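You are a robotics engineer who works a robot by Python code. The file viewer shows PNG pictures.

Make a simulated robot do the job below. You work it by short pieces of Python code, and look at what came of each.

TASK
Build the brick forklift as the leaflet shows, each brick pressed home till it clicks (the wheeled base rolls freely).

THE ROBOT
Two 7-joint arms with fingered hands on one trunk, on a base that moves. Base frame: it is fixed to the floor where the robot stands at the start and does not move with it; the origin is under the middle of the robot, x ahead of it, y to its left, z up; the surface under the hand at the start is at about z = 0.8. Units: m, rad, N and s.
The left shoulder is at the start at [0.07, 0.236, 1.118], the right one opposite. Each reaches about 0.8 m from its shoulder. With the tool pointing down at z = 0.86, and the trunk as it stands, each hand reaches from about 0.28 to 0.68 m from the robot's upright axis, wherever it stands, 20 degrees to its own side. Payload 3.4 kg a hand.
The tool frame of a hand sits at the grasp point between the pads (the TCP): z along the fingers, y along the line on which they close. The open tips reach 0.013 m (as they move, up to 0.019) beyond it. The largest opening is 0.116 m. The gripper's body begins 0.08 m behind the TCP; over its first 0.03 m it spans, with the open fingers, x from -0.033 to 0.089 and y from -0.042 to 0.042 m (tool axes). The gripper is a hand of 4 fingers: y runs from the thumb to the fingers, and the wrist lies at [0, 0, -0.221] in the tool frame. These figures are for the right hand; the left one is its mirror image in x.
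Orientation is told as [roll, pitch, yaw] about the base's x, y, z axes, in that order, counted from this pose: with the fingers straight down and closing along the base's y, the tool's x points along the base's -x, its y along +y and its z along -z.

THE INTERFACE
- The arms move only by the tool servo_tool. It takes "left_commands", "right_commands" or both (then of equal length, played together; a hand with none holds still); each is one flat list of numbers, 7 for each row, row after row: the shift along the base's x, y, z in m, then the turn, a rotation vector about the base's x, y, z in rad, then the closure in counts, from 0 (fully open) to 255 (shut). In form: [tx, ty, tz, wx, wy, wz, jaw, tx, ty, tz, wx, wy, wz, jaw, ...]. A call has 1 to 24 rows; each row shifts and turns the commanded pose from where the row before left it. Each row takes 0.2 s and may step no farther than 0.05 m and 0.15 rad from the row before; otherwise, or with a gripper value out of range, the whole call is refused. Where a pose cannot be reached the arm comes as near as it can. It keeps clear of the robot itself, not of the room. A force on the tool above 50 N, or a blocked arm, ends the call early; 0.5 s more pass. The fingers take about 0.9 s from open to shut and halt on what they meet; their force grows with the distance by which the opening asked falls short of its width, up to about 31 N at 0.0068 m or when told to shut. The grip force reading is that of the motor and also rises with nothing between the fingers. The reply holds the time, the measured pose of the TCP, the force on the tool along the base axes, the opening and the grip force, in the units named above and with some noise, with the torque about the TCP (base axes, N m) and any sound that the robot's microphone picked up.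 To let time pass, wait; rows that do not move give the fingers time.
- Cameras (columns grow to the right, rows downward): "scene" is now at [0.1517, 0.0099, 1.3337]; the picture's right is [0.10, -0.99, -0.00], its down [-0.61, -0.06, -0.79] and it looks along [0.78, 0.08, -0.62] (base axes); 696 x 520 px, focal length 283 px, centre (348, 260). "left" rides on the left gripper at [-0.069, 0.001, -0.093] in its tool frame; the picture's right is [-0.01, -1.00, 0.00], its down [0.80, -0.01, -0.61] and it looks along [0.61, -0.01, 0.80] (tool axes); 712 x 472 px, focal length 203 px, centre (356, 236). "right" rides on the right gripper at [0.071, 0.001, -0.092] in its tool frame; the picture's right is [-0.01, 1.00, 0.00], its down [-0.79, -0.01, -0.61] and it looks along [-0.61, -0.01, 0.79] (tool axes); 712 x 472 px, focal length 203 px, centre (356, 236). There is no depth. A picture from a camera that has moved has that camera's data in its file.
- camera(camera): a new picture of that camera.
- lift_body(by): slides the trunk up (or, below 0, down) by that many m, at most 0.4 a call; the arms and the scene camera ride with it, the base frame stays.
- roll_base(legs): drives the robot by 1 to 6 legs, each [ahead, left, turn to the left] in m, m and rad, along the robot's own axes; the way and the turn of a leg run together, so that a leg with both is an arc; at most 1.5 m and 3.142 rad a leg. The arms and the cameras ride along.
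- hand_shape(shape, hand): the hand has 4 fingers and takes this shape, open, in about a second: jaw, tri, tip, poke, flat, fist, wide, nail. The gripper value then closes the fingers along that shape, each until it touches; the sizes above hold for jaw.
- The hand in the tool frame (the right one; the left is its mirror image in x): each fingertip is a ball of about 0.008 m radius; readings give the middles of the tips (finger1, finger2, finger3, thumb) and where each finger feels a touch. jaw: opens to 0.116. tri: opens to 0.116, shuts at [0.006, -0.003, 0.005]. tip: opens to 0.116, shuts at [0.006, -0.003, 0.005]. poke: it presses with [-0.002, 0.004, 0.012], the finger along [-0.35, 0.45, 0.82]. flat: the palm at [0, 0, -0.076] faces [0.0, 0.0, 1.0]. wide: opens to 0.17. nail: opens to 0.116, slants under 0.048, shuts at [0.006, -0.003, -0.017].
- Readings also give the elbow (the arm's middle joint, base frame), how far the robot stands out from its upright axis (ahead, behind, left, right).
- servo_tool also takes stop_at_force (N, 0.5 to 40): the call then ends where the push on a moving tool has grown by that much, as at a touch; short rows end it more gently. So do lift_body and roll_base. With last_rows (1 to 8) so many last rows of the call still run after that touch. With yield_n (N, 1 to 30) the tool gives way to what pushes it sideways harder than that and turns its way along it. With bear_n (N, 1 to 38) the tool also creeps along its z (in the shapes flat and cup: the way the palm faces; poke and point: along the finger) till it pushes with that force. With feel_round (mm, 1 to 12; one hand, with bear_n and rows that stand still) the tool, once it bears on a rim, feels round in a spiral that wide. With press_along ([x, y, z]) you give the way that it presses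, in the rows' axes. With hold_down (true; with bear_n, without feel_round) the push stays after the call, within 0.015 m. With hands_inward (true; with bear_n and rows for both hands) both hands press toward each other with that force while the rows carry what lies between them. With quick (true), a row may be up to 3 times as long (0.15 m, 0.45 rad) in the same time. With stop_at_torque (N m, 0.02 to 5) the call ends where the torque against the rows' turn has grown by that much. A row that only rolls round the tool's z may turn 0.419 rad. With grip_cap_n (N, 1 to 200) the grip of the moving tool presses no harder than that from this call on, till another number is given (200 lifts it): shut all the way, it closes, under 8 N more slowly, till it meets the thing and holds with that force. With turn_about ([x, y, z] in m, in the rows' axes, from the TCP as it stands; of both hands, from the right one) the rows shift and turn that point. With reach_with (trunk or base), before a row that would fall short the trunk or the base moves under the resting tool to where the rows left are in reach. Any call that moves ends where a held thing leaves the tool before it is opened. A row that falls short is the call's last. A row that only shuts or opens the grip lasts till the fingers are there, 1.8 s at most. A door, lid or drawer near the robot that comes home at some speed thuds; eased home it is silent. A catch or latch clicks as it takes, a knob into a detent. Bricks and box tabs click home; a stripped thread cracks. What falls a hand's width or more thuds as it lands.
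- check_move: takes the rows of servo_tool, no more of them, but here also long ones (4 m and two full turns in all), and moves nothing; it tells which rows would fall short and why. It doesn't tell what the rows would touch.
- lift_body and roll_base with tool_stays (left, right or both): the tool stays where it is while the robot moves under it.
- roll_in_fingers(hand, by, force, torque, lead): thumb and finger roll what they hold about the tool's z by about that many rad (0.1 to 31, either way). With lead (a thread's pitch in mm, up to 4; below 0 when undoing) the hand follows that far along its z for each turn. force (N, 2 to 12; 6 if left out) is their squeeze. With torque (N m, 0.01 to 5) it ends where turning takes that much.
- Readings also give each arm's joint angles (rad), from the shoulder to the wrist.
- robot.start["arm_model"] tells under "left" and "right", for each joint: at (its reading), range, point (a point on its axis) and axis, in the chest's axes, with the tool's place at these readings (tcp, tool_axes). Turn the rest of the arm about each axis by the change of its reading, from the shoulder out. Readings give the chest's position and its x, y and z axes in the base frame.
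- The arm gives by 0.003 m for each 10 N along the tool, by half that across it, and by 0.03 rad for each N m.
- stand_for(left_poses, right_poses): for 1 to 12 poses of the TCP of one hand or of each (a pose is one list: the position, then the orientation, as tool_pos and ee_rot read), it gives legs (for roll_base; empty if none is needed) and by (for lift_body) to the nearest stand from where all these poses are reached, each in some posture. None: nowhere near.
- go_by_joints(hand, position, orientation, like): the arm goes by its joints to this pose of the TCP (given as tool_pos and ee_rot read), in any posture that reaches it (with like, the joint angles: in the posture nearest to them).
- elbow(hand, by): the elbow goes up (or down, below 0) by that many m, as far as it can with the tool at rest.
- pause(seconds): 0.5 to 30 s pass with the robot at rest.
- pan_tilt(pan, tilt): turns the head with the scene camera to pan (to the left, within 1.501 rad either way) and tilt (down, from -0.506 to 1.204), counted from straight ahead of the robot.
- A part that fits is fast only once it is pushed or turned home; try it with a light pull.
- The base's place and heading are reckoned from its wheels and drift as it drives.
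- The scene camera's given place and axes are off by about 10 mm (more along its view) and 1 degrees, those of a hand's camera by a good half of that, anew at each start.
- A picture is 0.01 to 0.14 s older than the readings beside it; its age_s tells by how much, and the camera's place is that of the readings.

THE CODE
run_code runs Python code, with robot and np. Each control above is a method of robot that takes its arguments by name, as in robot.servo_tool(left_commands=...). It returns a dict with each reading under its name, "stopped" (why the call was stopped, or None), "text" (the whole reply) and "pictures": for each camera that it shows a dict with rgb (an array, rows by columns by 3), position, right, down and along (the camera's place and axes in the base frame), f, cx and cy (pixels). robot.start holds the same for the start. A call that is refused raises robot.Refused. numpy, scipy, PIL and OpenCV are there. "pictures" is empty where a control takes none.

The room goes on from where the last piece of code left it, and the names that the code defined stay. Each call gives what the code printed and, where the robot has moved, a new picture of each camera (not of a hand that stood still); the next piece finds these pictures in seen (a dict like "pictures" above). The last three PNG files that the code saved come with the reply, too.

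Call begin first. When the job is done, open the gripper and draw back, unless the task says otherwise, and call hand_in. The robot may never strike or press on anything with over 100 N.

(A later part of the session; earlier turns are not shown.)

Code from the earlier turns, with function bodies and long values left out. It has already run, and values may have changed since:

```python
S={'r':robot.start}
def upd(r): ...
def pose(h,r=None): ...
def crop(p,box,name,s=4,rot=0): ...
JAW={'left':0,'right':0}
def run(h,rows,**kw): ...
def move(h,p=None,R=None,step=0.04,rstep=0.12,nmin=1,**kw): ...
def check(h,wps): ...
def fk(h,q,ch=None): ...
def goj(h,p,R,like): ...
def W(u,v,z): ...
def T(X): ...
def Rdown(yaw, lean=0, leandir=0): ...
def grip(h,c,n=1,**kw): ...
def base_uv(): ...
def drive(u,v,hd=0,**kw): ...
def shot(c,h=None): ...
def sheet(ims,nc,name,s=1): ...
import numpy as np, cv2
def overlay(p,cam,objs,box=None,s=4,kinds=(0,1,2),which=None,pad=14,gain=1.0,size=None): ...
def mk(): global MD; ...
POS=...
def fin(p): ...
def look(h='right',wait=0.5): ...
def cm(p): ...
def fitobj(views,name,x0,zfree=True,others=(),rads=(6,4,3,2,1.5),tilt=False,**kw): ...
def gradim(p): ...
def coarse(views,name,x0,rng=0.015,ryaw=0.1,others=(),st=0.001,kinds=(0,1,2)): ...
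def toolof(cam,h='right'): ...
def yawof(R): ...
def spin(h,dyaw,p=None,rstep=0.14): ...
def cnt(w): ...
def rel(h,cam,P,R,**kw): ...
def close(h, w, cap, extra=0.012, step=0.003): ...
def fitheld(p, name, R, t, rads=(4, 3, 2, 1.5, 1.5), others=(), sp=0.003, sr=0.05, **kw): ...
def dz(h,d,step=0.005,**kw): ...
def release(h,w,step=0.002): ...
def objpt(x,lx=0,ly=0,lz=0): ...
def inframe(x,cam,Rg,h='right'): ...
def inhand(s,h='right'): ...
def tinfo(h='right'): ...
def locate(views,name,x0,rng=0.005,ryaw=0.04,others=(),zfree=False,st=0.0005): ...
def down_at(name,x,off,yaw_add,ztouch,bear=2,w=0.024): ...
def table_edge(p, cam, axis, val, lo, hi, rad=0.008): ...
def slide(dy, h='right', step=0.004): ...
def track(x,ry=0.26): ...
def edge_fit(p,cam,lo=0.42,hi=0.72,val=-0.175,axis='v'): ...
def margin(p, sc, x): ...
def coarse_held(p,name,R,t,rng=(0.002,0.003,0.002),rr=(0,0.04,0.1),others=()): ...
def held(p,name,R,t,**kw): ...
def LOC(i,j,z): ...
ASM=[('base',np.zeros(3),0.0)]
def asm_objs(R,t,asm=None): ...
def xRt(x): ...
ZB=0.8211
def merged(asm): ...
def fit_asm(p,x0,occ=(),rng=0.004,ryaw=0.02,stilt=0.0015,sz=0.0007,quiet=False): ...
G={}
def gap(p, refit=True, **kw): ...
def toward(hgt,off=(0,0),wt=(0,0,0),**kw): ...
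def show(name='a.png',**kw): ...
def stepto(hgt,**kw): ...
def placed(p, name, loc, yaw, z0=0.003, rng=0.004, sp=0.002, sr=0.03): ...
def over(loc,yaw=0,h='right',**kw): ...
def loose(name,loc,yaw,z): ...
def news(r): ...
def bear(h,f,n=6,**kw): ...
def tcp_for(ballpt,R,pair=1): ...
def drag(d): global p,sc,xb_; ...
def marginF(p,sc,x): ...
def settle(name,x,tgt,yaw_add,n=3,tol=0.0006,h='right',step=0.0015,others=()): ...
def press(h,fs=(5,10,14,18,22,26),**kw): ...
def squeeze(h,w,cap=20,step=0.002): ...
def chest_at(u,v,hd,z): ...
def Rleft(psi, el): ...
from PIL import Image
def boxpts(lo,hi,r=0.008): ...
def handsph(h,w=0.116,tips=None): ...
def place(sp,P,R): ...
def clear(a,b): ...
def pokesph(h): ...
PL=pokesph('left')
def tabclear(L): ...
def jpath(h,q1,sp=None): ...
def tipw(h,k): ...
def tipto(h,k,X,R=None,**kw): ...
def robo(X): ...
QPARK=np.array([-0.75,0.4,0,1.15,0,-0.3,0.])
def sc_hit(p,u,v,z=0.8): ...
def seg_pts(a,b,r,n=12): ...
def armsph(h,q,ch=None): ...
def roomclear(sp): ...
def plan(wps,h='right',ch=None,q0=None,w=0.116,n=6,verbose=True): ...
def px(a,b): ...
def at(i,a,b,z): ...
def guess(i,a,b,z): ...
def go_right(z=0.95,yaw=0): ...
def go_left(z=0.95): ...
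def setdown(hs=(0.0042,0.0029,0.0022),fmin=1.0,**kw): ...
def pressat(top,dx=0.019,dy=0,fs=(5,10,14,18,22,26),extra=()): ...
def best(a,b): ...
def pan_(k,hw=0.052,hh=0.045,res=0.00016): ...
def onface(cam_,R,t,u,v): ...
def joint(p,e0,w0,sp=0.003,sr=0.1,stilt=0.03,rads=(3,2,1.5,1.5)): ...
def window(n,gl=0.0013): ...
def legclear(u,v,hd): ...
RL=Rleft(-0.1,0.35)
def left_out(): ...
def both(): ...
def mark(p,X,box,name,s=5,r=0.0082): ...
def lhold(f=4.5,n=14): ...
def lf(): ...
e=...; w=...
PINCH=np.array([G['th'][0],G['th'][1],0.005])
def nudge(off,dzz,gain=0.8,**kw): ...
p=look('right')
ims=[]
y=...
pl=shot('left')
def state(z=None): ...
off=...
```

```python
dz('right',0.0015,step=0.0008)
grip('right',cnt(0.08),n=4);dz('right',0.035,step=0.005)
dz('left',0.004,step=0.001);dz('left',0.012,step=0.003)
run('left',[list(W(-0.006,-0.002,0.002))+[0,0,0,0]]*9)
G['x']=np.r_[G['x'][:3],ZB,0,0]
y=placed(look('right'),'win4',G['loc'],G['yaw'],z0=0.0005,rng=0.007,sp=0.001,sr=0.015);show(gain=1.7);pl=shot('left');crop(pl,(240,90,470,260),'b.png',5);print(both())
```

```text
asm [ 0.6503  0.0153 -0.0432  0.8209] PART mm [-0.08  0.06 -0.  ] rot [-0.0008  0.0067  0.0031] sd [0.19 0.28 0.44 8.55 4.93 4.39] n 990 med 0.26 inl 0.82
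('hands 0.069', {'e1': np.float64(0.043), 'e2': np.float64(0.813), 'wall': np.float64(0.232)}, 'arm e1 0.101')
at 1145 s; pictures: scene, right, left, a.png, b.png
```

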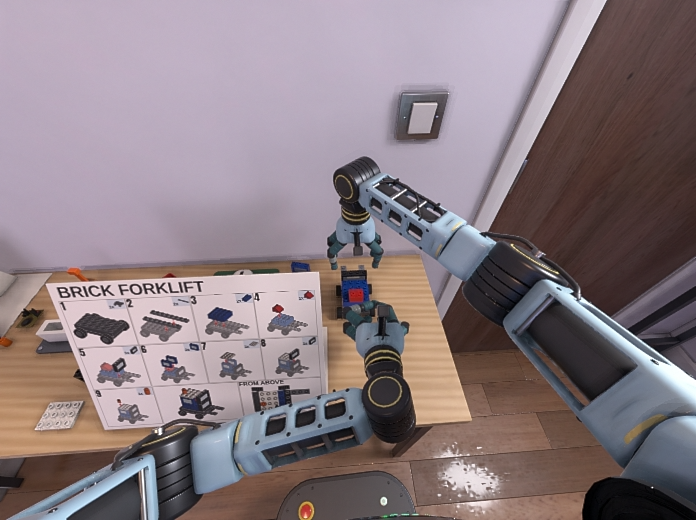

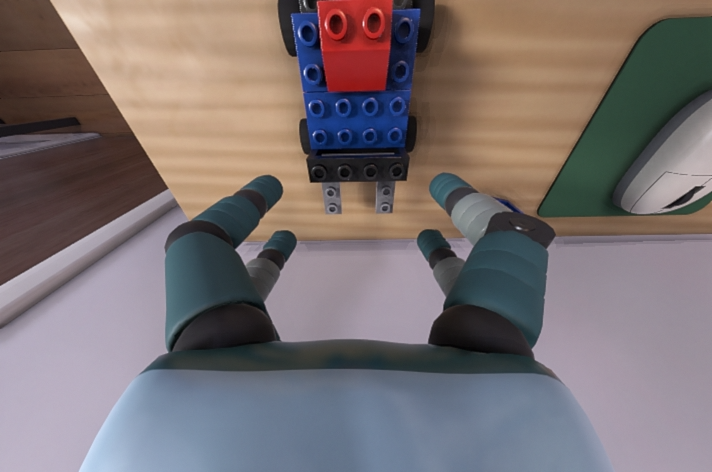

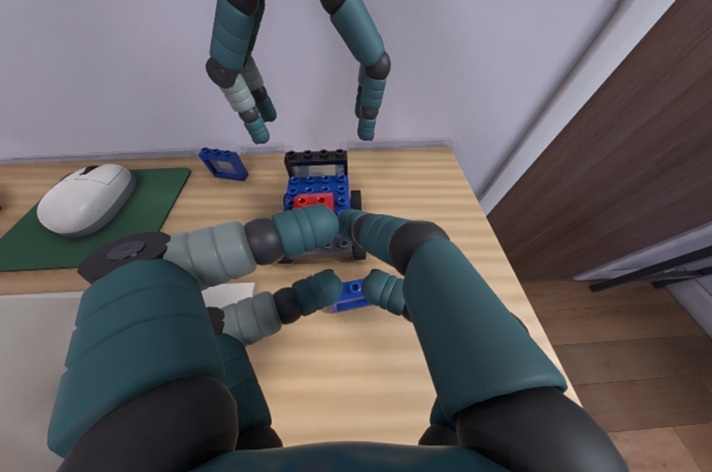

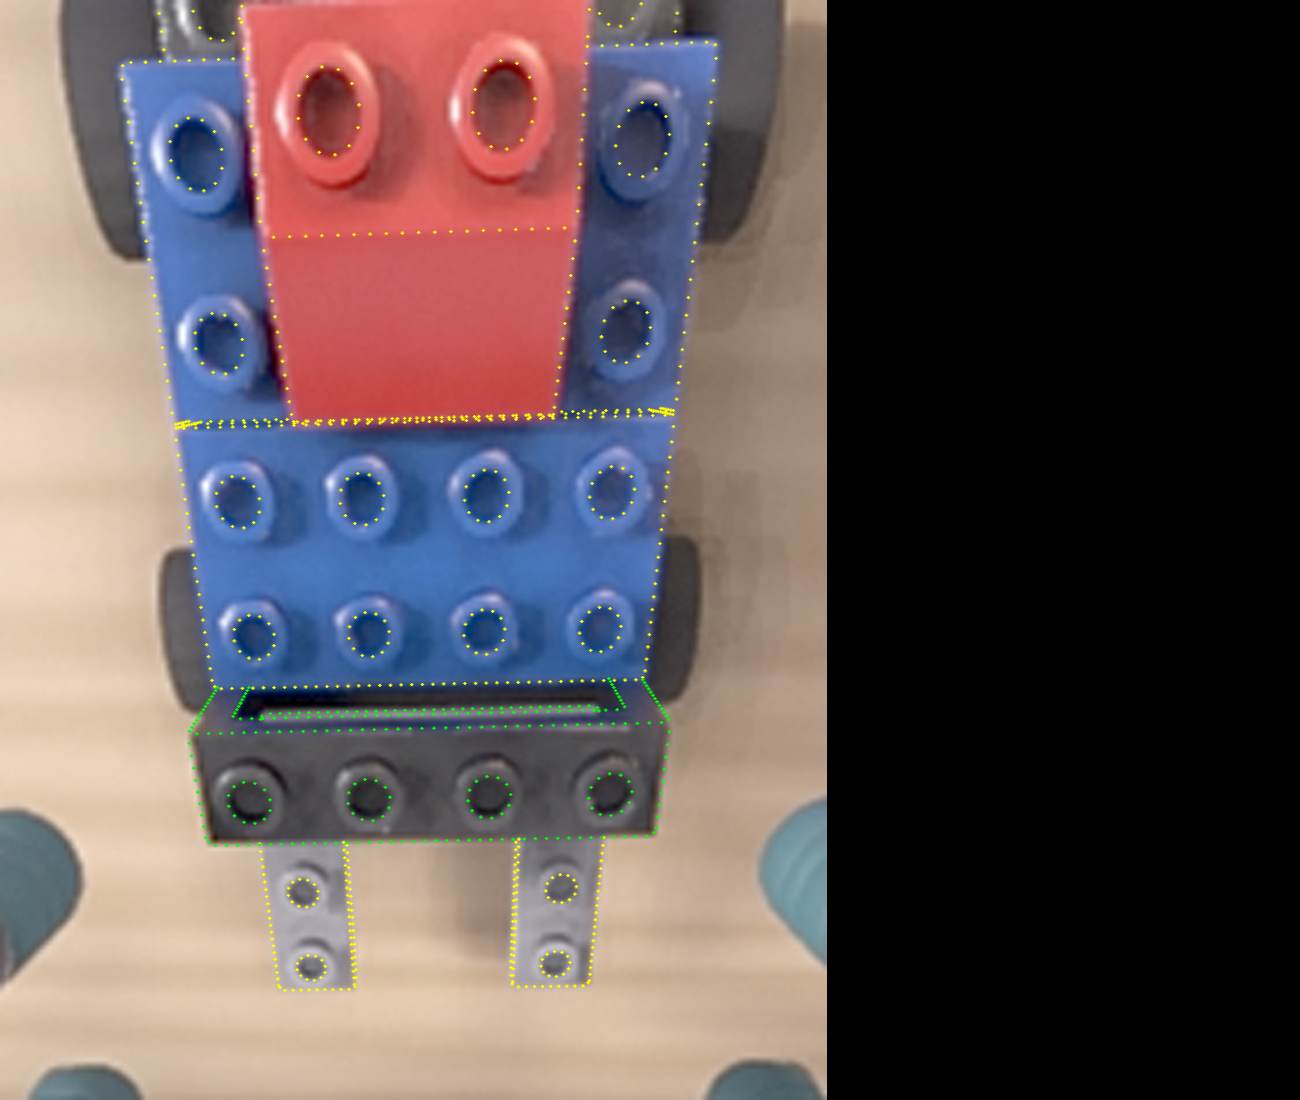

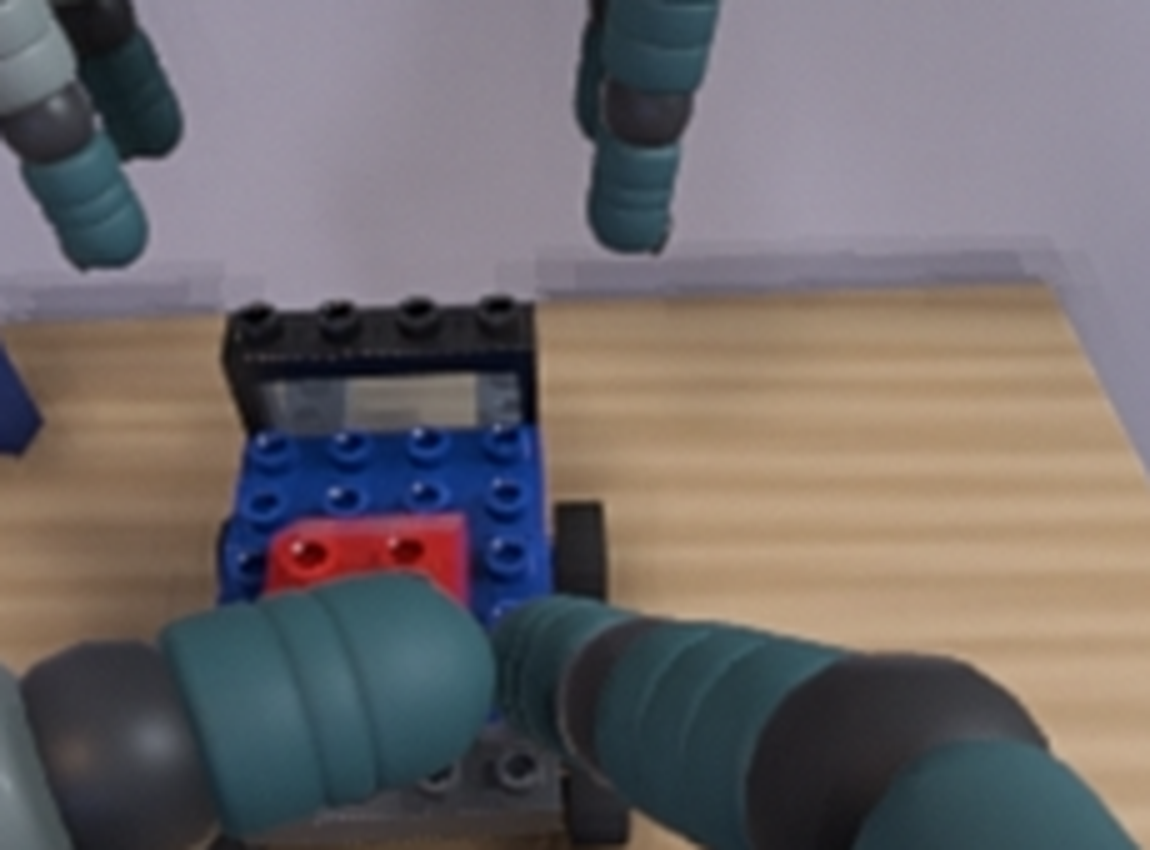

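```python
ASM.append(('win4',G['loc'].copy(),G['yaw']));MD['asm']=merged(ASM)
def left_in():
    bu,bv,_=base_uv()
    wps=[(W(bu+0.42,bv+0.02,0.90),Rleft(-0.05,0.35)),(W(bu+0.40,bv+0.25,0.87),Rleft(0.15,0.35)),(W(bu+0.22,bv+0.52,0.86),Rleft(0.55,0.45))]
    for P,R in wps: print({k:round(v,3) for k,v in roomclear(place(PL,P,R)).items()},np.round(T(P),3))
    r=check('left',wps);assert 'every row is in reach' in r['text'] and bu<-0.05
    for P,R in wps: move('left',P,R,step=0.03,rstep=0.1)
    p_,R_,_=fk('left',QPARK);assert jpath('left',QPARK,PL)<0.33;goj('left',p_,R_,QPARK)
move('left',W(0.545,-0.012,0.94),RL,step=0.01)
move('right',W(0.70,0.0,0.955),Rdown(-0.04),step=0.02);move('right',W(0.68,-0.15,0.96),step=0.025);print(both())
drive(-0.075,0.08,0);print(T(pose('left')[0]),T(pose('right')[0]))
left_in()
r=upd(robot.lift_body(by=0.075,tool_stays='right'));print(r['stopped'],r['chest position'])
move('right',W(0.44,-0.12,0.96),step=0.02)
drive(0.06,0.18,0,tool_stays='right');move('right',W(0.52,-0.08,0.95),step=0.02);drive(0.17,0.18,0,tool_stays='right');print(T(pose('right')[0]),S['r']['right_joint angles'])
x=POS['win3a'].copy();x[:2]+=[-0.004,-0.006]
plan([(W(0.53,-0.06,0.94),Rdown(-1.5)),(objpt(x,0,0.019,0.11),Rdown(x[2]+np.pi/2)),(objpt(x,0,0.019,0.035),Rdown(x[2]+np.pi/2))],w=0.06)
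```

```text
('hands 0.131', {'e1': np.float64(0.042), 'e2': np.float64(0.817), 'wall': np.float64(0.252)}, 'arm e1 0.110')
drive [-0.0714  0.0813 -0.003 ] None []
[ 0.3478 -0.0125  0.9389] [ 0.4796 -0.1493  0.9592]
{'e1': np.float64(0.093), 'e2': np.float64(0.764), 'wall': np.float64(0.449)} [0.349 0.101 0.9  ]
{'e1': np.float64(0.097), 'e2': np.float64(0.582), 'wall': np.float64(0.47)} [0.329 0.331 0.87 ]
{'e1': np.float64(0.267), 'e2': np.float64(0.538), 'wall': np.float64(0.652)} [0.149 0.601 0.86 ]
every row is in reach
left fingertips at the last pose, as now bent (base frame): [[0.253, 0.569, 0.887], [0.237, 0.563, 0.853], [0.246, 0.539, 0.853], [0.273, 0.563, 0.859]]
joint path: max u 0.261, lowest z 0.510
goj None [] [-0.757, 0.401, 0.0, 1.155, -0.007, -0.295, 0.01]
None [-0.0535, 0.0947, 1.287]
drive [ 0.059   0.1769 -0.003 ] None []
drive [ 0.1721  0.1838 -0.004 ] None []
[ 0.5197 -0.0814  0.9504] [0.557, 1.234, -0.902, 2.246, 1.147, -1.511, -0.614]
[ 0.53 -0.06  0.94] q [ 1.05  1.19 -1.45  2.18  1.2  -1.39  0.93] err 0.0000 margin 0.28 hand e1,e2,wall [ 67. 847. 215.] arm [136. 901. 230.]
[ 0.548 -0.011  0.909] q [ 0.85  0.95 -1.29  2.04  1.07 -1.47  2.5 ] err 0.0000 margin 0.36 hand e1,e2,wall [ 41. 809. 173.] arm [ 76. 845. 211.]
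[ 0.548 -0.011  0.834] q [ 0.47  0.8  -1.02  1.86  0.81 -1.46  2.34] err 0.0000 margin 0.50 hand e1,e2,wall [ 41. 804. 173.] arm [ 57. 836. 211.]
at 1174 s; pictures: scene, right, left
```

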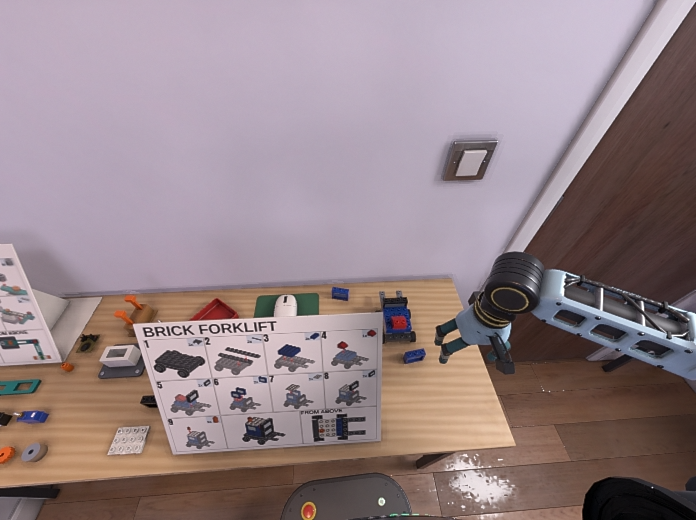

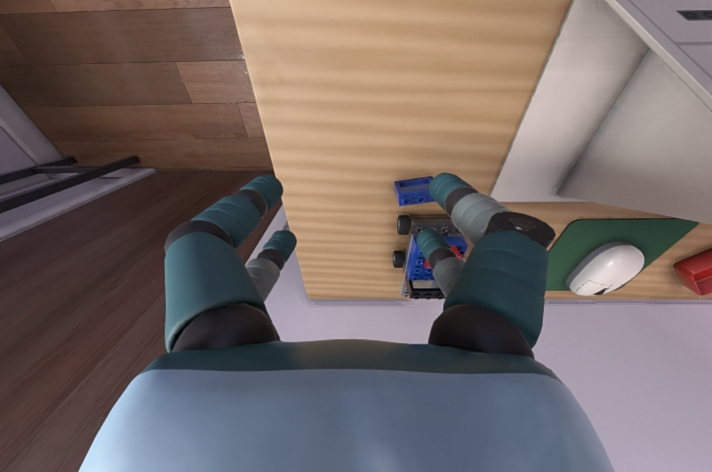

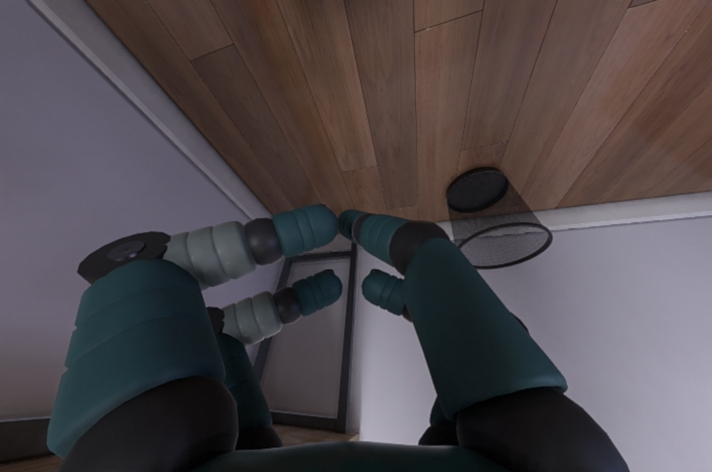

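```python
x[2]-=np.pi;grip('right',cnt(0.060),n=3,grip_cap_n=10)
move('right',W(0.53,-0.06,0.94),Rdown(-1.5),step=0.02);move('right',objpt(x,0,-0.019,0.11),Rdown(x[2]-np.pi/2),step=0.015)
p=look('right');x,sc=locate([p],'win3',x,rng=0.008,ryaw=0.06)
p,x,sc=settle('win3',x,(0,-0.019,0.068),-np.pi/2,step=0.006,tol=0.001);POS['win3a']=x;print(S['r']['right_joint angles'])
Image.fromarray(overlay(p,*sc[0],size=(1200,900),gain=1.5,pad=20)).save('a.png')
```

```text
win3 u,v,yaw,z [ 0.5629 -0.013  -1.4735  0.7993] tilt [ 0. -0.] n 256 med 0.23 inl 0.86
win3 u,v,yaw,z [ 0.5629 -0.013  -1.4713  0.7993] tilt [ 0. -0.] n 256 med 0.25 inl 0.85
tool in obj frame [ -4.1446 -14.4146 109.9496] [-0.0071 -0.0059  0.0215]
win3 u,v,yaw,z [ 0.5628 -0.0133 -1.4731  0.7993] tilt [0. 0.] n 280 med 0.35 inl 0.81
tool in obj frame [  0.0438 -18.9783  68.0394] [0.0003 0.0017 0.006 ]
[0.279, 0.726, -0.726, 1.981, 0.726, -1.66, 2.271]
at 1186 s; pictures: scene, right, a.png
```

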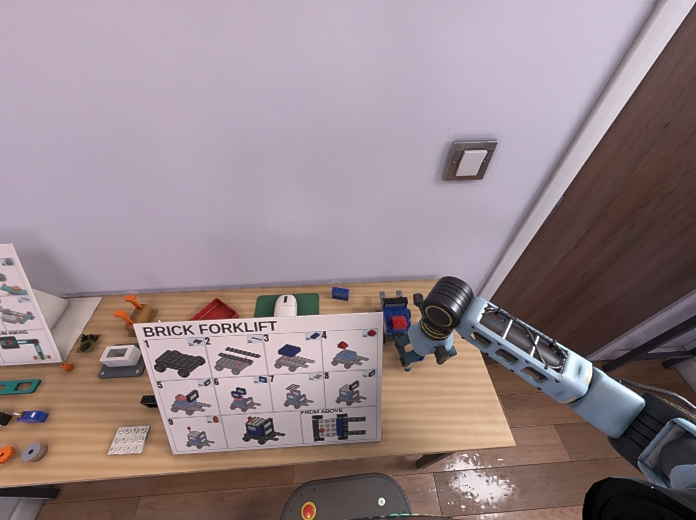

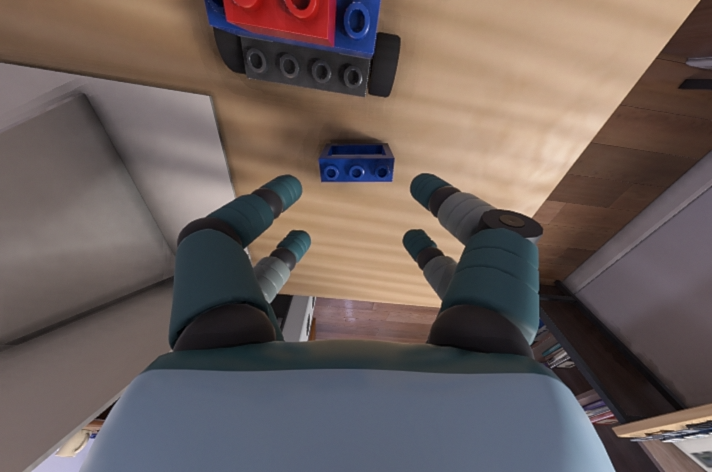

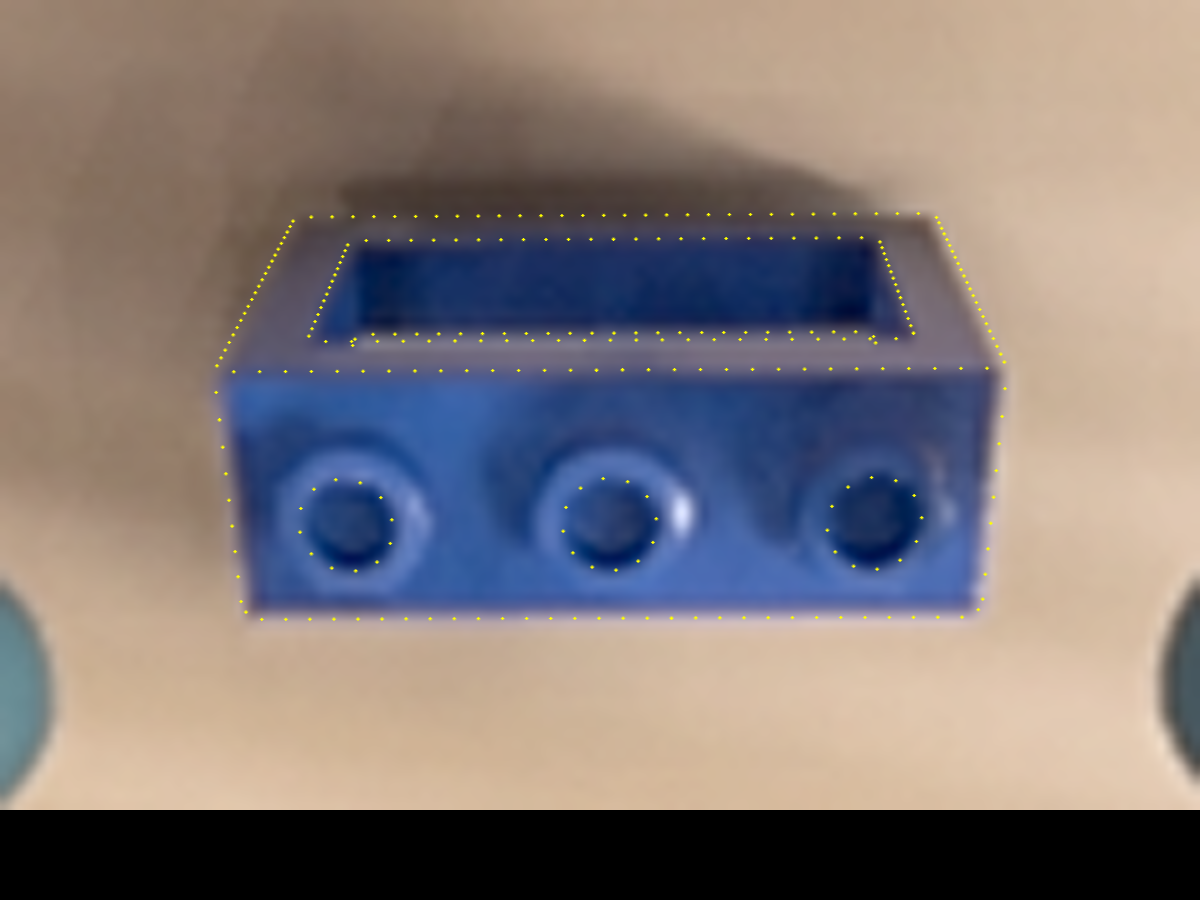

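```python
p,x,sc=settle('win3',x,(0,-0.019,0.035),-np.pi/2,step=0.004,tol=0.0006,n=4)
Rh0,th0=inhand(sc[0]);print(th0)
squeeze('right',0.050,cap=3)
grip('right',255,n=9,grip_cap_n=3);tinfo()
dz('right',0.012,step=0.003);tinfo()
p=look('right');Rh,th,s=held(p,'win3',Rh0,th0);Image.fromarray(overlay(p,*s,size=(1200,900),gain=1.5,pad=30)).save('b.png')
if S['r'].get('right_touch') and abs(th[2]-th0[2])<0.003:
    G.update(name='win3',Rh=Rh,th=th,Rh0=Rh,th0=th,loc=LOC(2,0,0.0256),yaw=0.,h='right')
    dz('right',0.09,step=0.012)
    Rm,tm=xRt(G['x']);Rg=Rdown(G['x'][2]-np.pi/2);Pg=tm+Rm@(G['loc']+[0,-0.019-0.004,0.035+0.045])
    plan([(W(0.58,-0.04,0.94),Rg),(Pg,Rg)],w=0.048)
    move('right',W(0.58,-0.04,0.94),Rg,step=0.01,rstep=0.08);move('right',Pg,Rg,step=0.012)
    p=look('right');Rh,th,s=held(p,'win3',Rh,th);G.update(Rh=Rh,th=th,Rh0=Rh,th0=th)
    e,w=gap(p,rng=0.009);show()
```

```text
win3 u,v,yaw,z [ 0.5629 -0.0132 -1.4736  0.7993] tilt [0. 0.] n 281 med 0.35 inl 0.79
tool in obj frame [  0.0889 -18.9801  68.0438] [0.0002 0.0017 0.0065]
win3 u,v,yaw,z [ 0.5633 -0.0129 -1.4679  0.7993] tilt [ 0. -0.] n 283 med 0.29 inl 0.82
tool in obj frame [  0.7415 -19.2603  35.1691] [ 0.0001  0.0025 -0.0075]
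win3 u,v,yaw,z [ 0.5632 -0.0131 -1.4718  0.7993] tilt [ 0. -0.] n 280 med 0.23 inl 0.82
tool in obj frame [ -0.6205 -19.3467  35.659 ] [-0.0006  0.0036 -0.0027]
win3 u,v,yaw,z [ 0.5604 -0.0131 -1.4706  0.7993] tilt [ 0. -0.] n 275 med 0.18 inl 0.79
tool in obj frame [  0.2131 -18.3842  35.2693] [ 0.0067 -0.0067  0.0029]
[0.0182 0.0001 0.0354]
w 0.0504 gf 0.0 F [0.11, 0.18, 0.1] M [-0.01, -0.02, 0.02] z 0.8338
  tips [[0.0192, 0.0329, 0.005], [-0.0191, 0.0333, 0.0044], [-0.0187, -0.0343, 0.0055], [0.0191, -0.0328, 0.005]]
  touch None
w 0.0289 gf 2.8 F [0.15, 0.13, 0.07] M [-0.01, -0.03, 0.01] z 0.8338
  tips [[0.0191, 0.0314, 0.0052], [-0.019, 0.006, 0.0045], [-0.0192, -0.0074, 0.0039], [0.0184, -0.0292, 0.004]]
  touch [[0.0193, 0.0249, 0.0054], None, None, [0.017, -0.0236, 0.0046]]
w 0.029 gf 3.4 F [-0.5, 0.2, -0.4] M [0.01, 0.05, 0.01] z 0.8445
  tips [[0.0191, 0.0314, 0.0052], [-0.019, 0.006, 0.0045], [-0.0191, -0.006, 0.0037], [0.0184, -0.0292, 0.004]]
  touch [[0.019, 0.0247, 0.0047], None, None, [0.0179, -0.023, 0.0038]]
held win3 t [18.2723  0.8839 35.1076] rot vs guess [0.0119 0.0011 0.0051] sd [0.1331 0.1446 0.3402 5.4696 4.1756 4.9082] n 265 med 0.16 inl 0.92
   rot in hand vs ref [0.0119 0.0011 0.0051]
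[ 0.58 -0.04  0.94] q [ 1.18  1.02 -1.53  1.98  1.26 -1.39  1.02] err 0.0000 margin 0.41 hand e1,e2,wall [ 47. 814. 168.] arm [100. 859. 180.]
[ 0.64  -0.031  0.936] q [ 1.24  0.85 -1.55  1.7   1.32 -1.38  0.91] err 0.0000 margin 0.58 hand e1,e2,wall [ 48. 802. 108.] arm [117. 850. 120.]
held win3 t [18.2622  0.9685 35.0819] rot vs guess [-0.0051 -0.001  -0.0018] sd [0.1297 0.1409 0.3423 5.6678 4.1403 5.105 ] n 263 med 0.17 inl 0.87
   rot in hand vs ref [-0.0051 -0.001  -0.0018]
held win3 t [18.2688  0.9709 35.0585] rot vs guess [-0.0001 -0.0001 -0.    ] sd [0.1255 0.1274 0.3202 4.8944 3.7957 4.5215] n 263 med 0.17 inl 0.87
asm [ 0.6511  0.0165 -0.0433  0.8215 -0.      0.0002] n 1073 med 0.25 inl 0.87
  GAP mm [-2.27 -3.78 44.12] rot [-0.0071 -0.0025 -0.0026]
at 1207 s; pictures: scene, right, b.png, a.png
```

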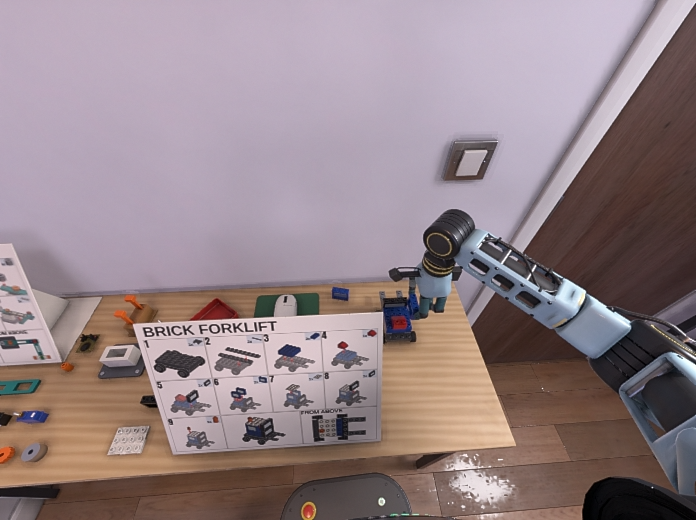

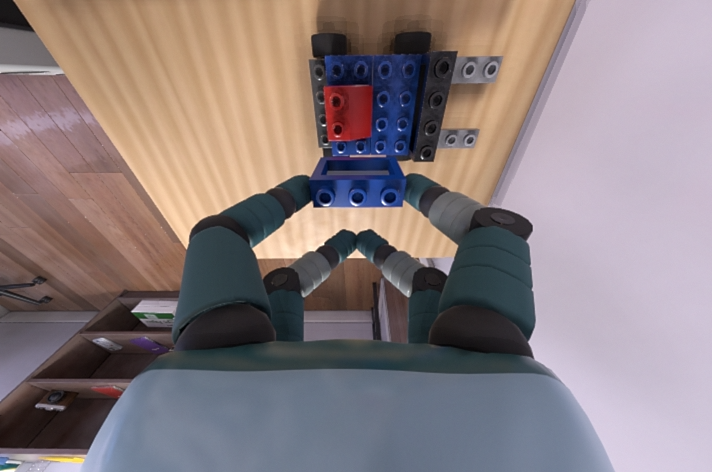

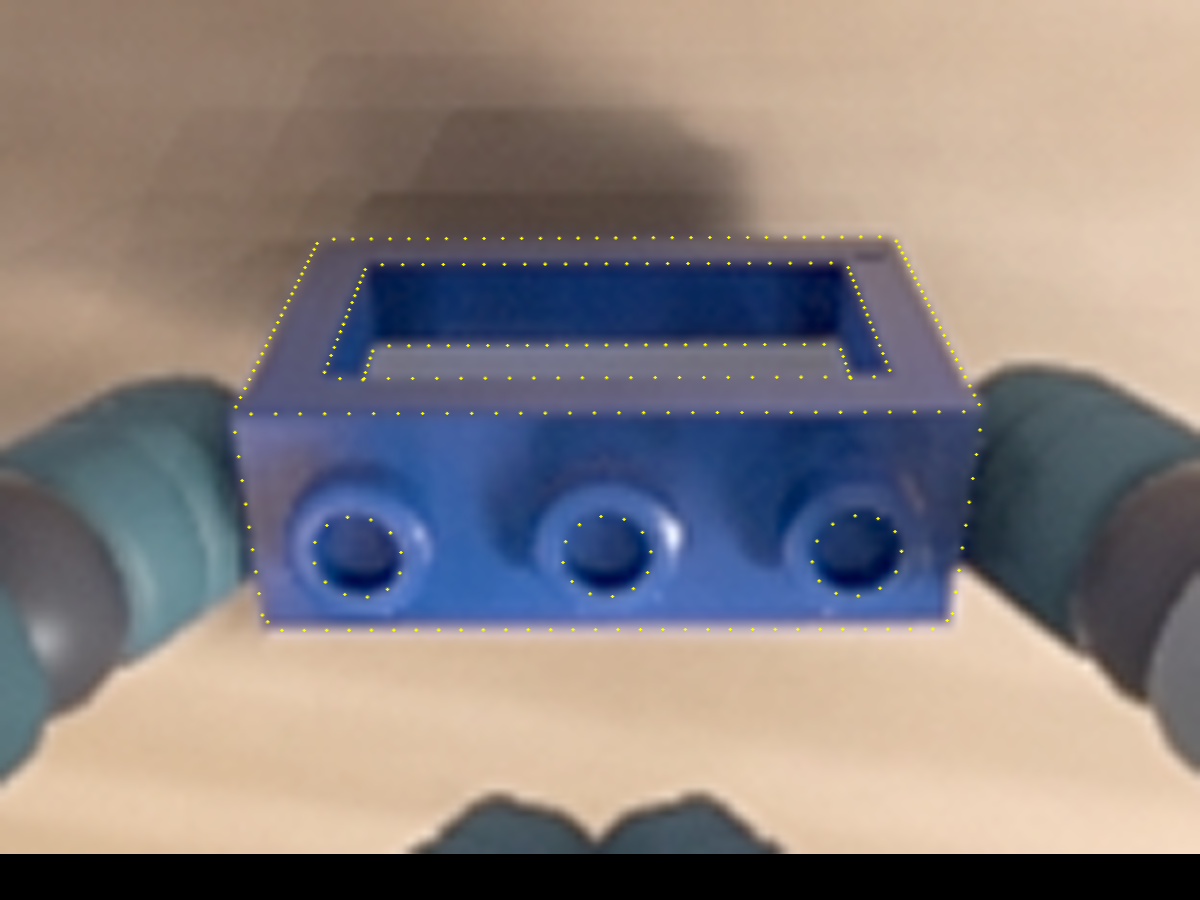

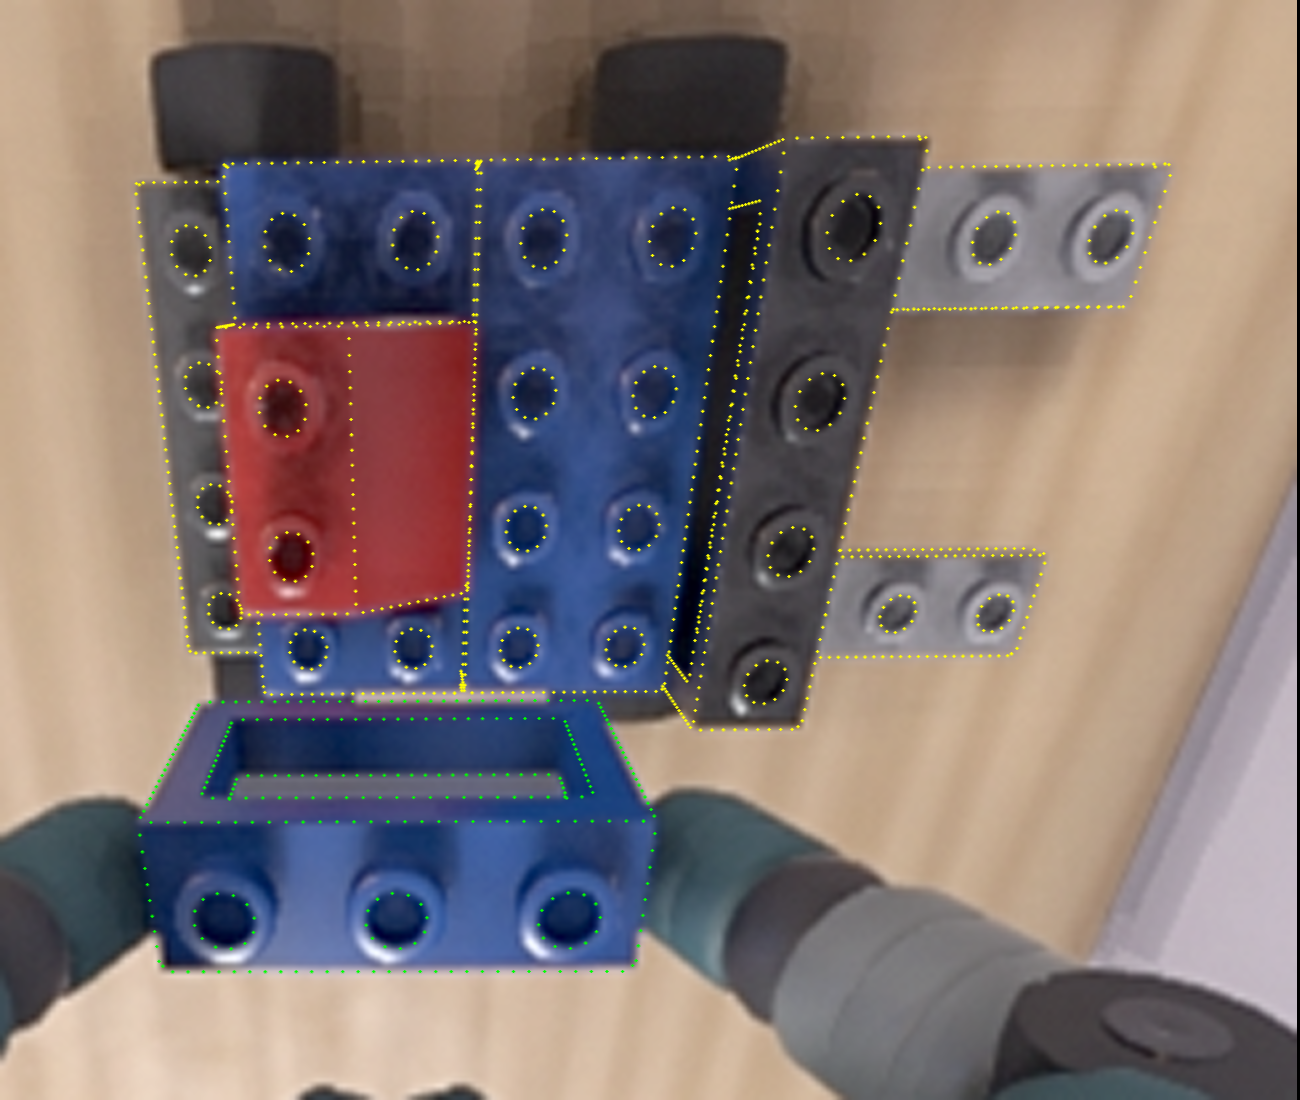

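```python
toward(0.027,off=(0,-0.003),step=0.005,stop_at_force=3);gap(look('right'),rng=0.003,ryaw=0.02)
toward(0.008,off=(0,-0.0025),step=0.002,stop_at_force=2);gap(look('right'),rng=0.003,ryaw=0.02)
stepto(0.0065,off=(0,-0.001));e,w=stepto(0.0057,off=(0,-0.0001))
for k in range(3):
    if np.abs(e[:2]).max()<0.0005 and e[2]>0.0046: break
    e,w=stepto(0.0055,off=(0,-0.0001))
show(gain=1.5)
```

```text
held win3 t [18.2437  0.8852 35.1437] rot vs guess [ 0.0016  0.0005 -0.0003] sd [0.1364 0.1491 0.3434 5.2894 3.7822 4.5702] n 266 med 0.19 inl 0.85
asm [ 0.6515  0.0152 -0.0458  0.8213 -0.0003  0.0001] n 1038 med 0.26 inl 0.84
  GAP mm [ 0.59 -2.51 26.31] rot [ 0.0016 -0.0003  0.0081]
held win3 t [18.2968  0.8263 35.0362] rot vs guess [ 0.0028  0.0004 -0.0015] sd [0.1532 0.1674 0.3784 5.4797 4.0257 4.6753] n 245 med 0.23 inl 0.81
asm [ 0.6512  0.0156 -0.0459  0.822  -0.0003  0.0006] n 953 med 0.27 inl 0.84
  GAP mm [ 0.26 -3.19  8.57] rot [0.0015 0.0034 0.0007]
held win3 t [18.2683  0.8897 35.0476] rot vs guess [-0.0001 -0.0006 -0.0002] sd [0.153  0.1617 0.3582 5.4372 4.1563 4.7479] n 220 med 0.21 inl 0.85
asm [ 0.6512  0.0167 -0.0454  0.8218  0.0001  0.0007] n 893 med 0.27 inl 0.84
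  GAP mm [ 0.07 -0.48  6.43] rot [0.0011 0.0033 0.0003]
  F [0.03, 0.04, 0.27] M [-0.02, 0.01, 0.0]
held win3 t [18.2878  0.826  34.9424] rot vs guess [ 0.001  -0.001  -0.0001] sd [0.1475 0.156  0.3557 5.3128 4.12   4.7409] n 242 med 0.21 inl 0.80
asm [ 0.6517  0.0149 -0.0477  0.8214 -0.0002  0.0003] n 868 med 0.24 inl 0.85
  GAP mm [ 0.19 -0.16  5.93] rot [-0.0018 -0.0044  0.0011]
  F [-0.1, -0.03, 0.25] M [0.0, 0.01, -0.01]
at 1214 s; pictures: scene, right, a.png
```

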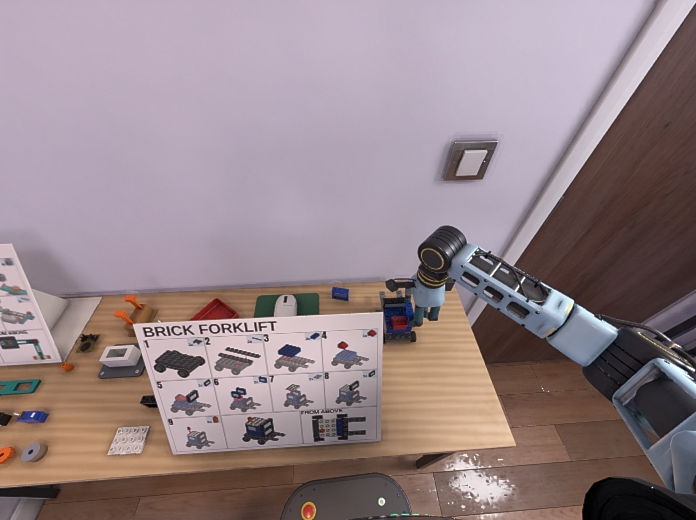

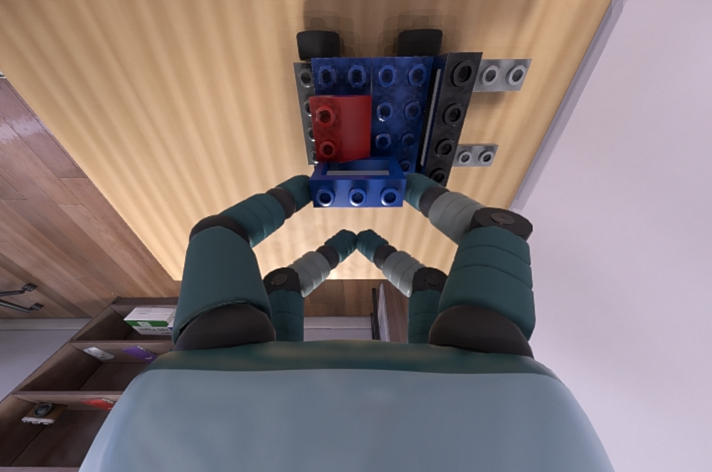

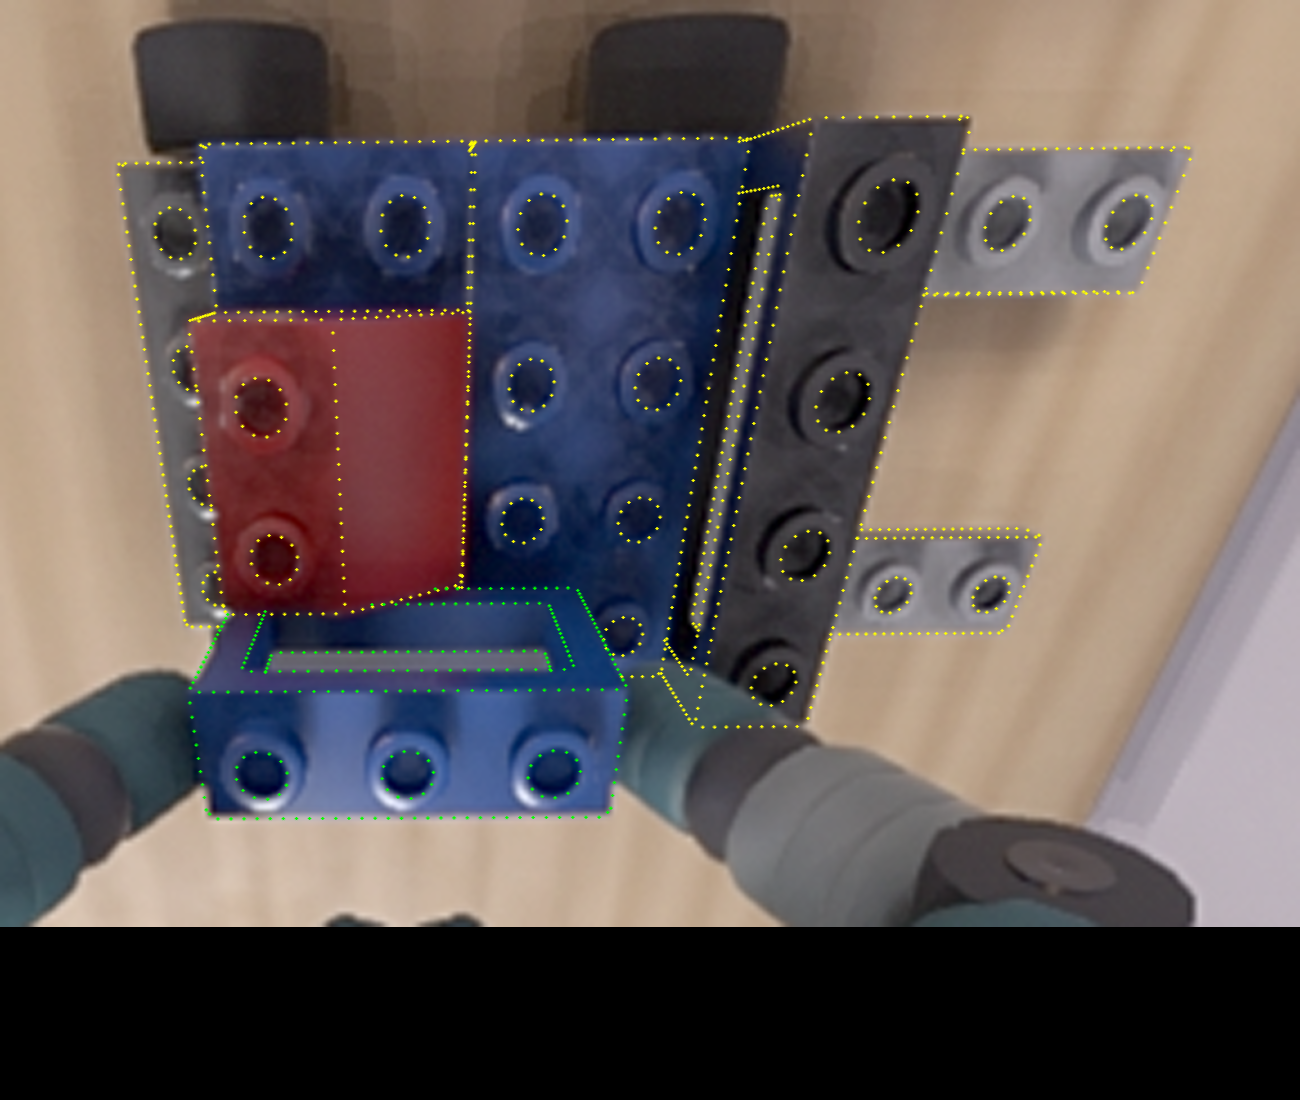

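```python
def pstate():
    p=look('right');heard=S['r'].get('heard');G['th0']=G['th'];G['Rh0']=G['Rref'];e,w=gap(p,rng=0.0025,ryaw=0.0)
    R,t=xRt(G['x']);tp,tR=toolof(cm(p));pt=G['th']+G['Rh']@np.array([0,0,G['hp']]);off=R.T@(tp+tR@pt-t)-G['loc'];r=S['r']
    print('     pinch over seat',np.round(off*1000,2),'F',np.round(T(r['right_mean force']),1),'L',lf(),'gf',r['right_finger_force']);return off,e,w
def seat(fstop=1.2,n=5):
    G['Rref']=G['Rh'];G['hp']=G['th'][2]-0.005;off,e,w=pstate()
    for k in range(n):
        nudge(off,-0.001,gain=0.7);off,e,w=pstate()
        if S['r']['right_mean force'][2]>fstop: break
    return off,e,w
def drivehome(off,caps=(7,12,16),fmax=18,n=10,needleft=False):
    for cap in caps: r=grip('right',255,n=4,grip_cap_n=cap)
    off,e,w=pstate()
    for k in range(n):
        r=nudge(off,-0.001,gain=0.5)
        if r.get('heard'): print('F at click',r['right_wrist_force']);return True
        r=upd(robot.pause(seconds=0.5))
        if r.get('heard'): print('HEARD',r['heard'],r['right_mean force']);return True
        off,e,w=pstate()
        if S['r']['right_mean force'][2]>fmax or np.abs(off[:2]).max()>0.002 or np.abs(w).max()>0.06 or (needleft and lf()[2]<1.5): return False
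    return False
off,e,w=seat()
ok=False
if e[2]<0.0038 and np.abs(e[:2]).max()<0.0009: ok=drivehome(off)
print(ok);show(gain=1.5)
```

```text
held win3 t [18.3245  0.8117 34.8919] rot vs guess [0.0004 0.0003 0.0004] sd [0.1502 0.1591 0.3586 5.3636 4.1211 4.7647] n 230 med 0.20 inl 0.84
asm [ 0.6517  0.015  -0.0478  0.8215 -0.0002  0.0003] n 864 med 0.24 inl 0.86
  GAP mm [ 0.18 -0.15  6.02] rot [-0.0014 -0.0039  0.0008]
     pinch over seat [ 0.06 -0.1  35.96] F [ 0.  -0.   0.2] L [0.1 0.2 0.1] gf 2.8
held win3 t [18.283   0.8843 34.9345] rot vs guess [-0.0009 -0.0003 -0.0003] sd [0.1518 0.1608 0.3586 5.3946 4.1387 4.7424] n 230 med 0.20 inl 0.85
asm [ 0.6525  0.0147 -0.0458  0.8217 -0.0002  0.0001] n 861 med 0.25 inl 0.84
  GAP mm [-0.18 -0.23  4.65] rot [-0.0015 -0.0063  0.0014]
     pinch over seat [-0.37 -0.19 34.6 ] F [-0.6  0.3  0.2] L [-0.  -0.1  0.1] gf 2.6
held win3 t [18.2727  0.8805 34.9611] rot vs guess [-0.0008 -0.0002 -0.0004] sd [0.1526 0.1598 0.3595 5.3537 4.14   4.7333] n 227 med 0.21 inl 0.85
asm [ 0.6526  0.0146 -0.0456  0.8218  0.0001  0.0001] n 863 med 0.27 inl 0.84
  GAP mm [-0.27 -0.11  4.62] rot [-0.0015 -0.0062  0.0013]
     pinch over seat [-0.45 -0.06 34.56] F [ 0.1 -0.1 -0.2] L [-0.2 -0.3 -0.4] gf 3.1
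held win3 t [18.548   0.8986 34.7073] rot vs guess [-0.0014  0.0058  0.0004] sd [0.1534 0.1473 0.3408 5.1519 4.4529 4.6324] n 225 med 0.19 inl 0.91
asm [ 0.6509  0.0143 -0.0447  0.8216 -0.0003  0.0002] n 840 med 0.26 inl 0.88
  GAP mm [-0.05 -0.13  3.35] rot [ 0.0042 -0.0064 -0.001 ]
     pinch over seat [-0.25 -0.26 33.29] F [-0.6 -0.2  0.4] L [ 0.1  0.3 -0.2] gf 2.7
held win3 t [18.3446  0.92   34.7492] rot vs guess [-0.001   0.0011  0.0024] sd [0.1521 0.1558 0.348  5.3222 4.1449 4.5463] n 220 med 0.18 inl 0.90
asm [ 0.6506  0.0144 -0.0448  0.8216 -0.0003  0.0002] n 852 med 0.25 inl 0.85
  GAP mm [-0.02 -0.    3.11] rot [-0.0003 -0.0059 -0.0029]
     pinch over seat [-0.2   0.   33.05] F [-0.1 -0.1  1. ] L [-0.   0.1  0. ] gf 3.3
held win3 t [17.6818  0.7544 34.8297] rot vs guess [ 0.001  -0.0148  0.001 ] sd [0.167  0.1719 0.3831 5.8248 4.4959 4.8226] n 211 med 0.25 inl 0.87
asm [ 0.6508  0.0146 -0.0439  0.821  -0.0002 -0.0001] n 839 med 0.26 inl 0.87
  GAP mm [-0.06 -0.    2.24] rot [-0.0147 -0.0054 -0.0015]
     pinch over seat [-0.22  0.43 32.18] F [ 0.1 -0.4  2.8] L [ 0.   0.  -0.5] gf 2.5
held win3 t [17.6469  0.8446 34.8757] rot vs guess [-0.0001 -0.0118 -0.0022] sd [0.1722 0.1707 0.41   5.7392 4.4559 4.8573] n 202 med 0.24 inl 0.86
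asm [ 0.651   0.0146 -0.0441  0.8209 -0.0002 -0.    ] n 841 med 0.26 inl 0.86
  GAP mm [-0.12 -0.09  1.83] rot [-0.0126 -0.0067  0.0018]
     pinch over seat [-0.32  0.28 31.77] F [ 0.  -0.1  1.6] L [ 0.  -0.3  0.2] gf 16.2
held win3 t [18.1518  0.8568 34.0783] rot vs guess [-0.0009  0.0014 -0.0005] sd [0.1667 0.1626 0.3744 5.478  4.5586 4.8315] n 207 med 0.21 inl 0.85
asm [ 0.6531  0.0148 -0.045   0.8213  0.0001  0.0004] n 844 med 0.25 inl 0.86
  GAP mm [-0.04 -0.22  2.35] rot [ 0.0031 -0.0062  0.0002]
     pinch over seat [-0.22 -0.31 32.29] F [-0.1  0.5  3.5] L [-0.2 -0.1 -0.4] gf 16.5
held win3 t [17.8666  0.8556 34.0254] rot vs guess [-0.     -0.0081 -0.0001] sd [0.1676 0.1606 0.3759 5.5003 4.7375 4.9518] n 204 med 0.19 inl 0.80
asm [ 0.6519  0.0148 -0.0457  0.8213 -0.0002  0.0006] n 847 med 0.26 inl 0.83
  GAP mm [-0.08  0.11  2.21] rot [-0.0059 -0.0051 -0.0005]
     pinch over seat [-0.23  0.29 32.16] F [-0.2 -0.7  5. ] L [ 0.  -0.3 -0.2] gf 16.6
held win3 t [17.9757  0.8549 33.903 ] rot vs guess [ 0.0005 -0.005   0.0028] sd [0.1642 0.1613 0.3768 5.5414 4.4551 4.809 ] n 212 med 0.19 inl 0.86
asm [ 0.6525  0.0148 -0.0459  0.8213  0.0001  0.0006] n 837 med 0.26 inl 0.86
  GAP mm [-0.02  0.02  1.97] rot [-0.0015 -0.0055 -0.003 ]
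     pinch over seat [-0.18  0.06 31.92] F [ 0.2 -0.1  7. ] L [ 0.  0. -0.] gf 16.0
held win3 t [17.6251  0.8688 33.8873] rot vs guess [ 0.0006 -0.0156  0.0006] sd [0.1859 0.1675 0.3859 5.5591 5.2235 4.8967] n 196 med 0.24 inl 0.85
asm [ 0.6522  0.0162 -0.0448  0.8205  0.0002  0.0004] n 840 med 0.26 inl 0.87
  GAP mm [-0.03 -0.    1.59] rot [-0.0105 -0.0075 -0.0017]
     pinch over seat [-0.25  0.31 31.53] F [-0.  -0.2  7.7] L [-0.3  0.3 -0.3] gf 16.2
held win3 t [17.3866  0.8093 33.8798] rot vs guess [ 0.0035 -0.0176 -0.002 ] sd [0.1682 0.1658 0.388  5.6697 4.5748 4.8603] n 207 med 0.25 inl 0.88
asm [ 0.6518  0.0163 -0.0456  0.8205 -0.      0.0002] n 838 med 0.28 inl 0.84
  GAP mm [-0.   -0.06  1.24] rot [-0.0118 -0.0049  0.0017]
     pinch over seat [-0.15  0.3  31.18] F [-0.1 -1.6  9.2] L [-0.2 -0.2 -0.1] gf 16.0
held win3 t [17.9323  0.8608 33.902 ] rot vs guess [ 0.0007 -0.0059  0.0024] sd [0.1728 0.1623 0.38   5.6499 4.7437 4.93  ] n 211 med 0.20 inl 0.84
asm [ 0.6526  0.0155 -0.0445  0.8214 -0.0002  0.0002] n 845 med 0.25 inl 0.84
  GAP mm [ 0.03  0.06 -0.61] rot [-0.0019 -0.0068 -0.0031]
     pinch over seat [-0.17  0.12 29.33] F [-0.2 -0.1  7.9] L [ 0.4  0.5 -0. ] gf 15.9
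HEARD click
F at click [-0.4, -0.6, 8.2]
True
at 1236 s; pictures: scene, right, a.png
```

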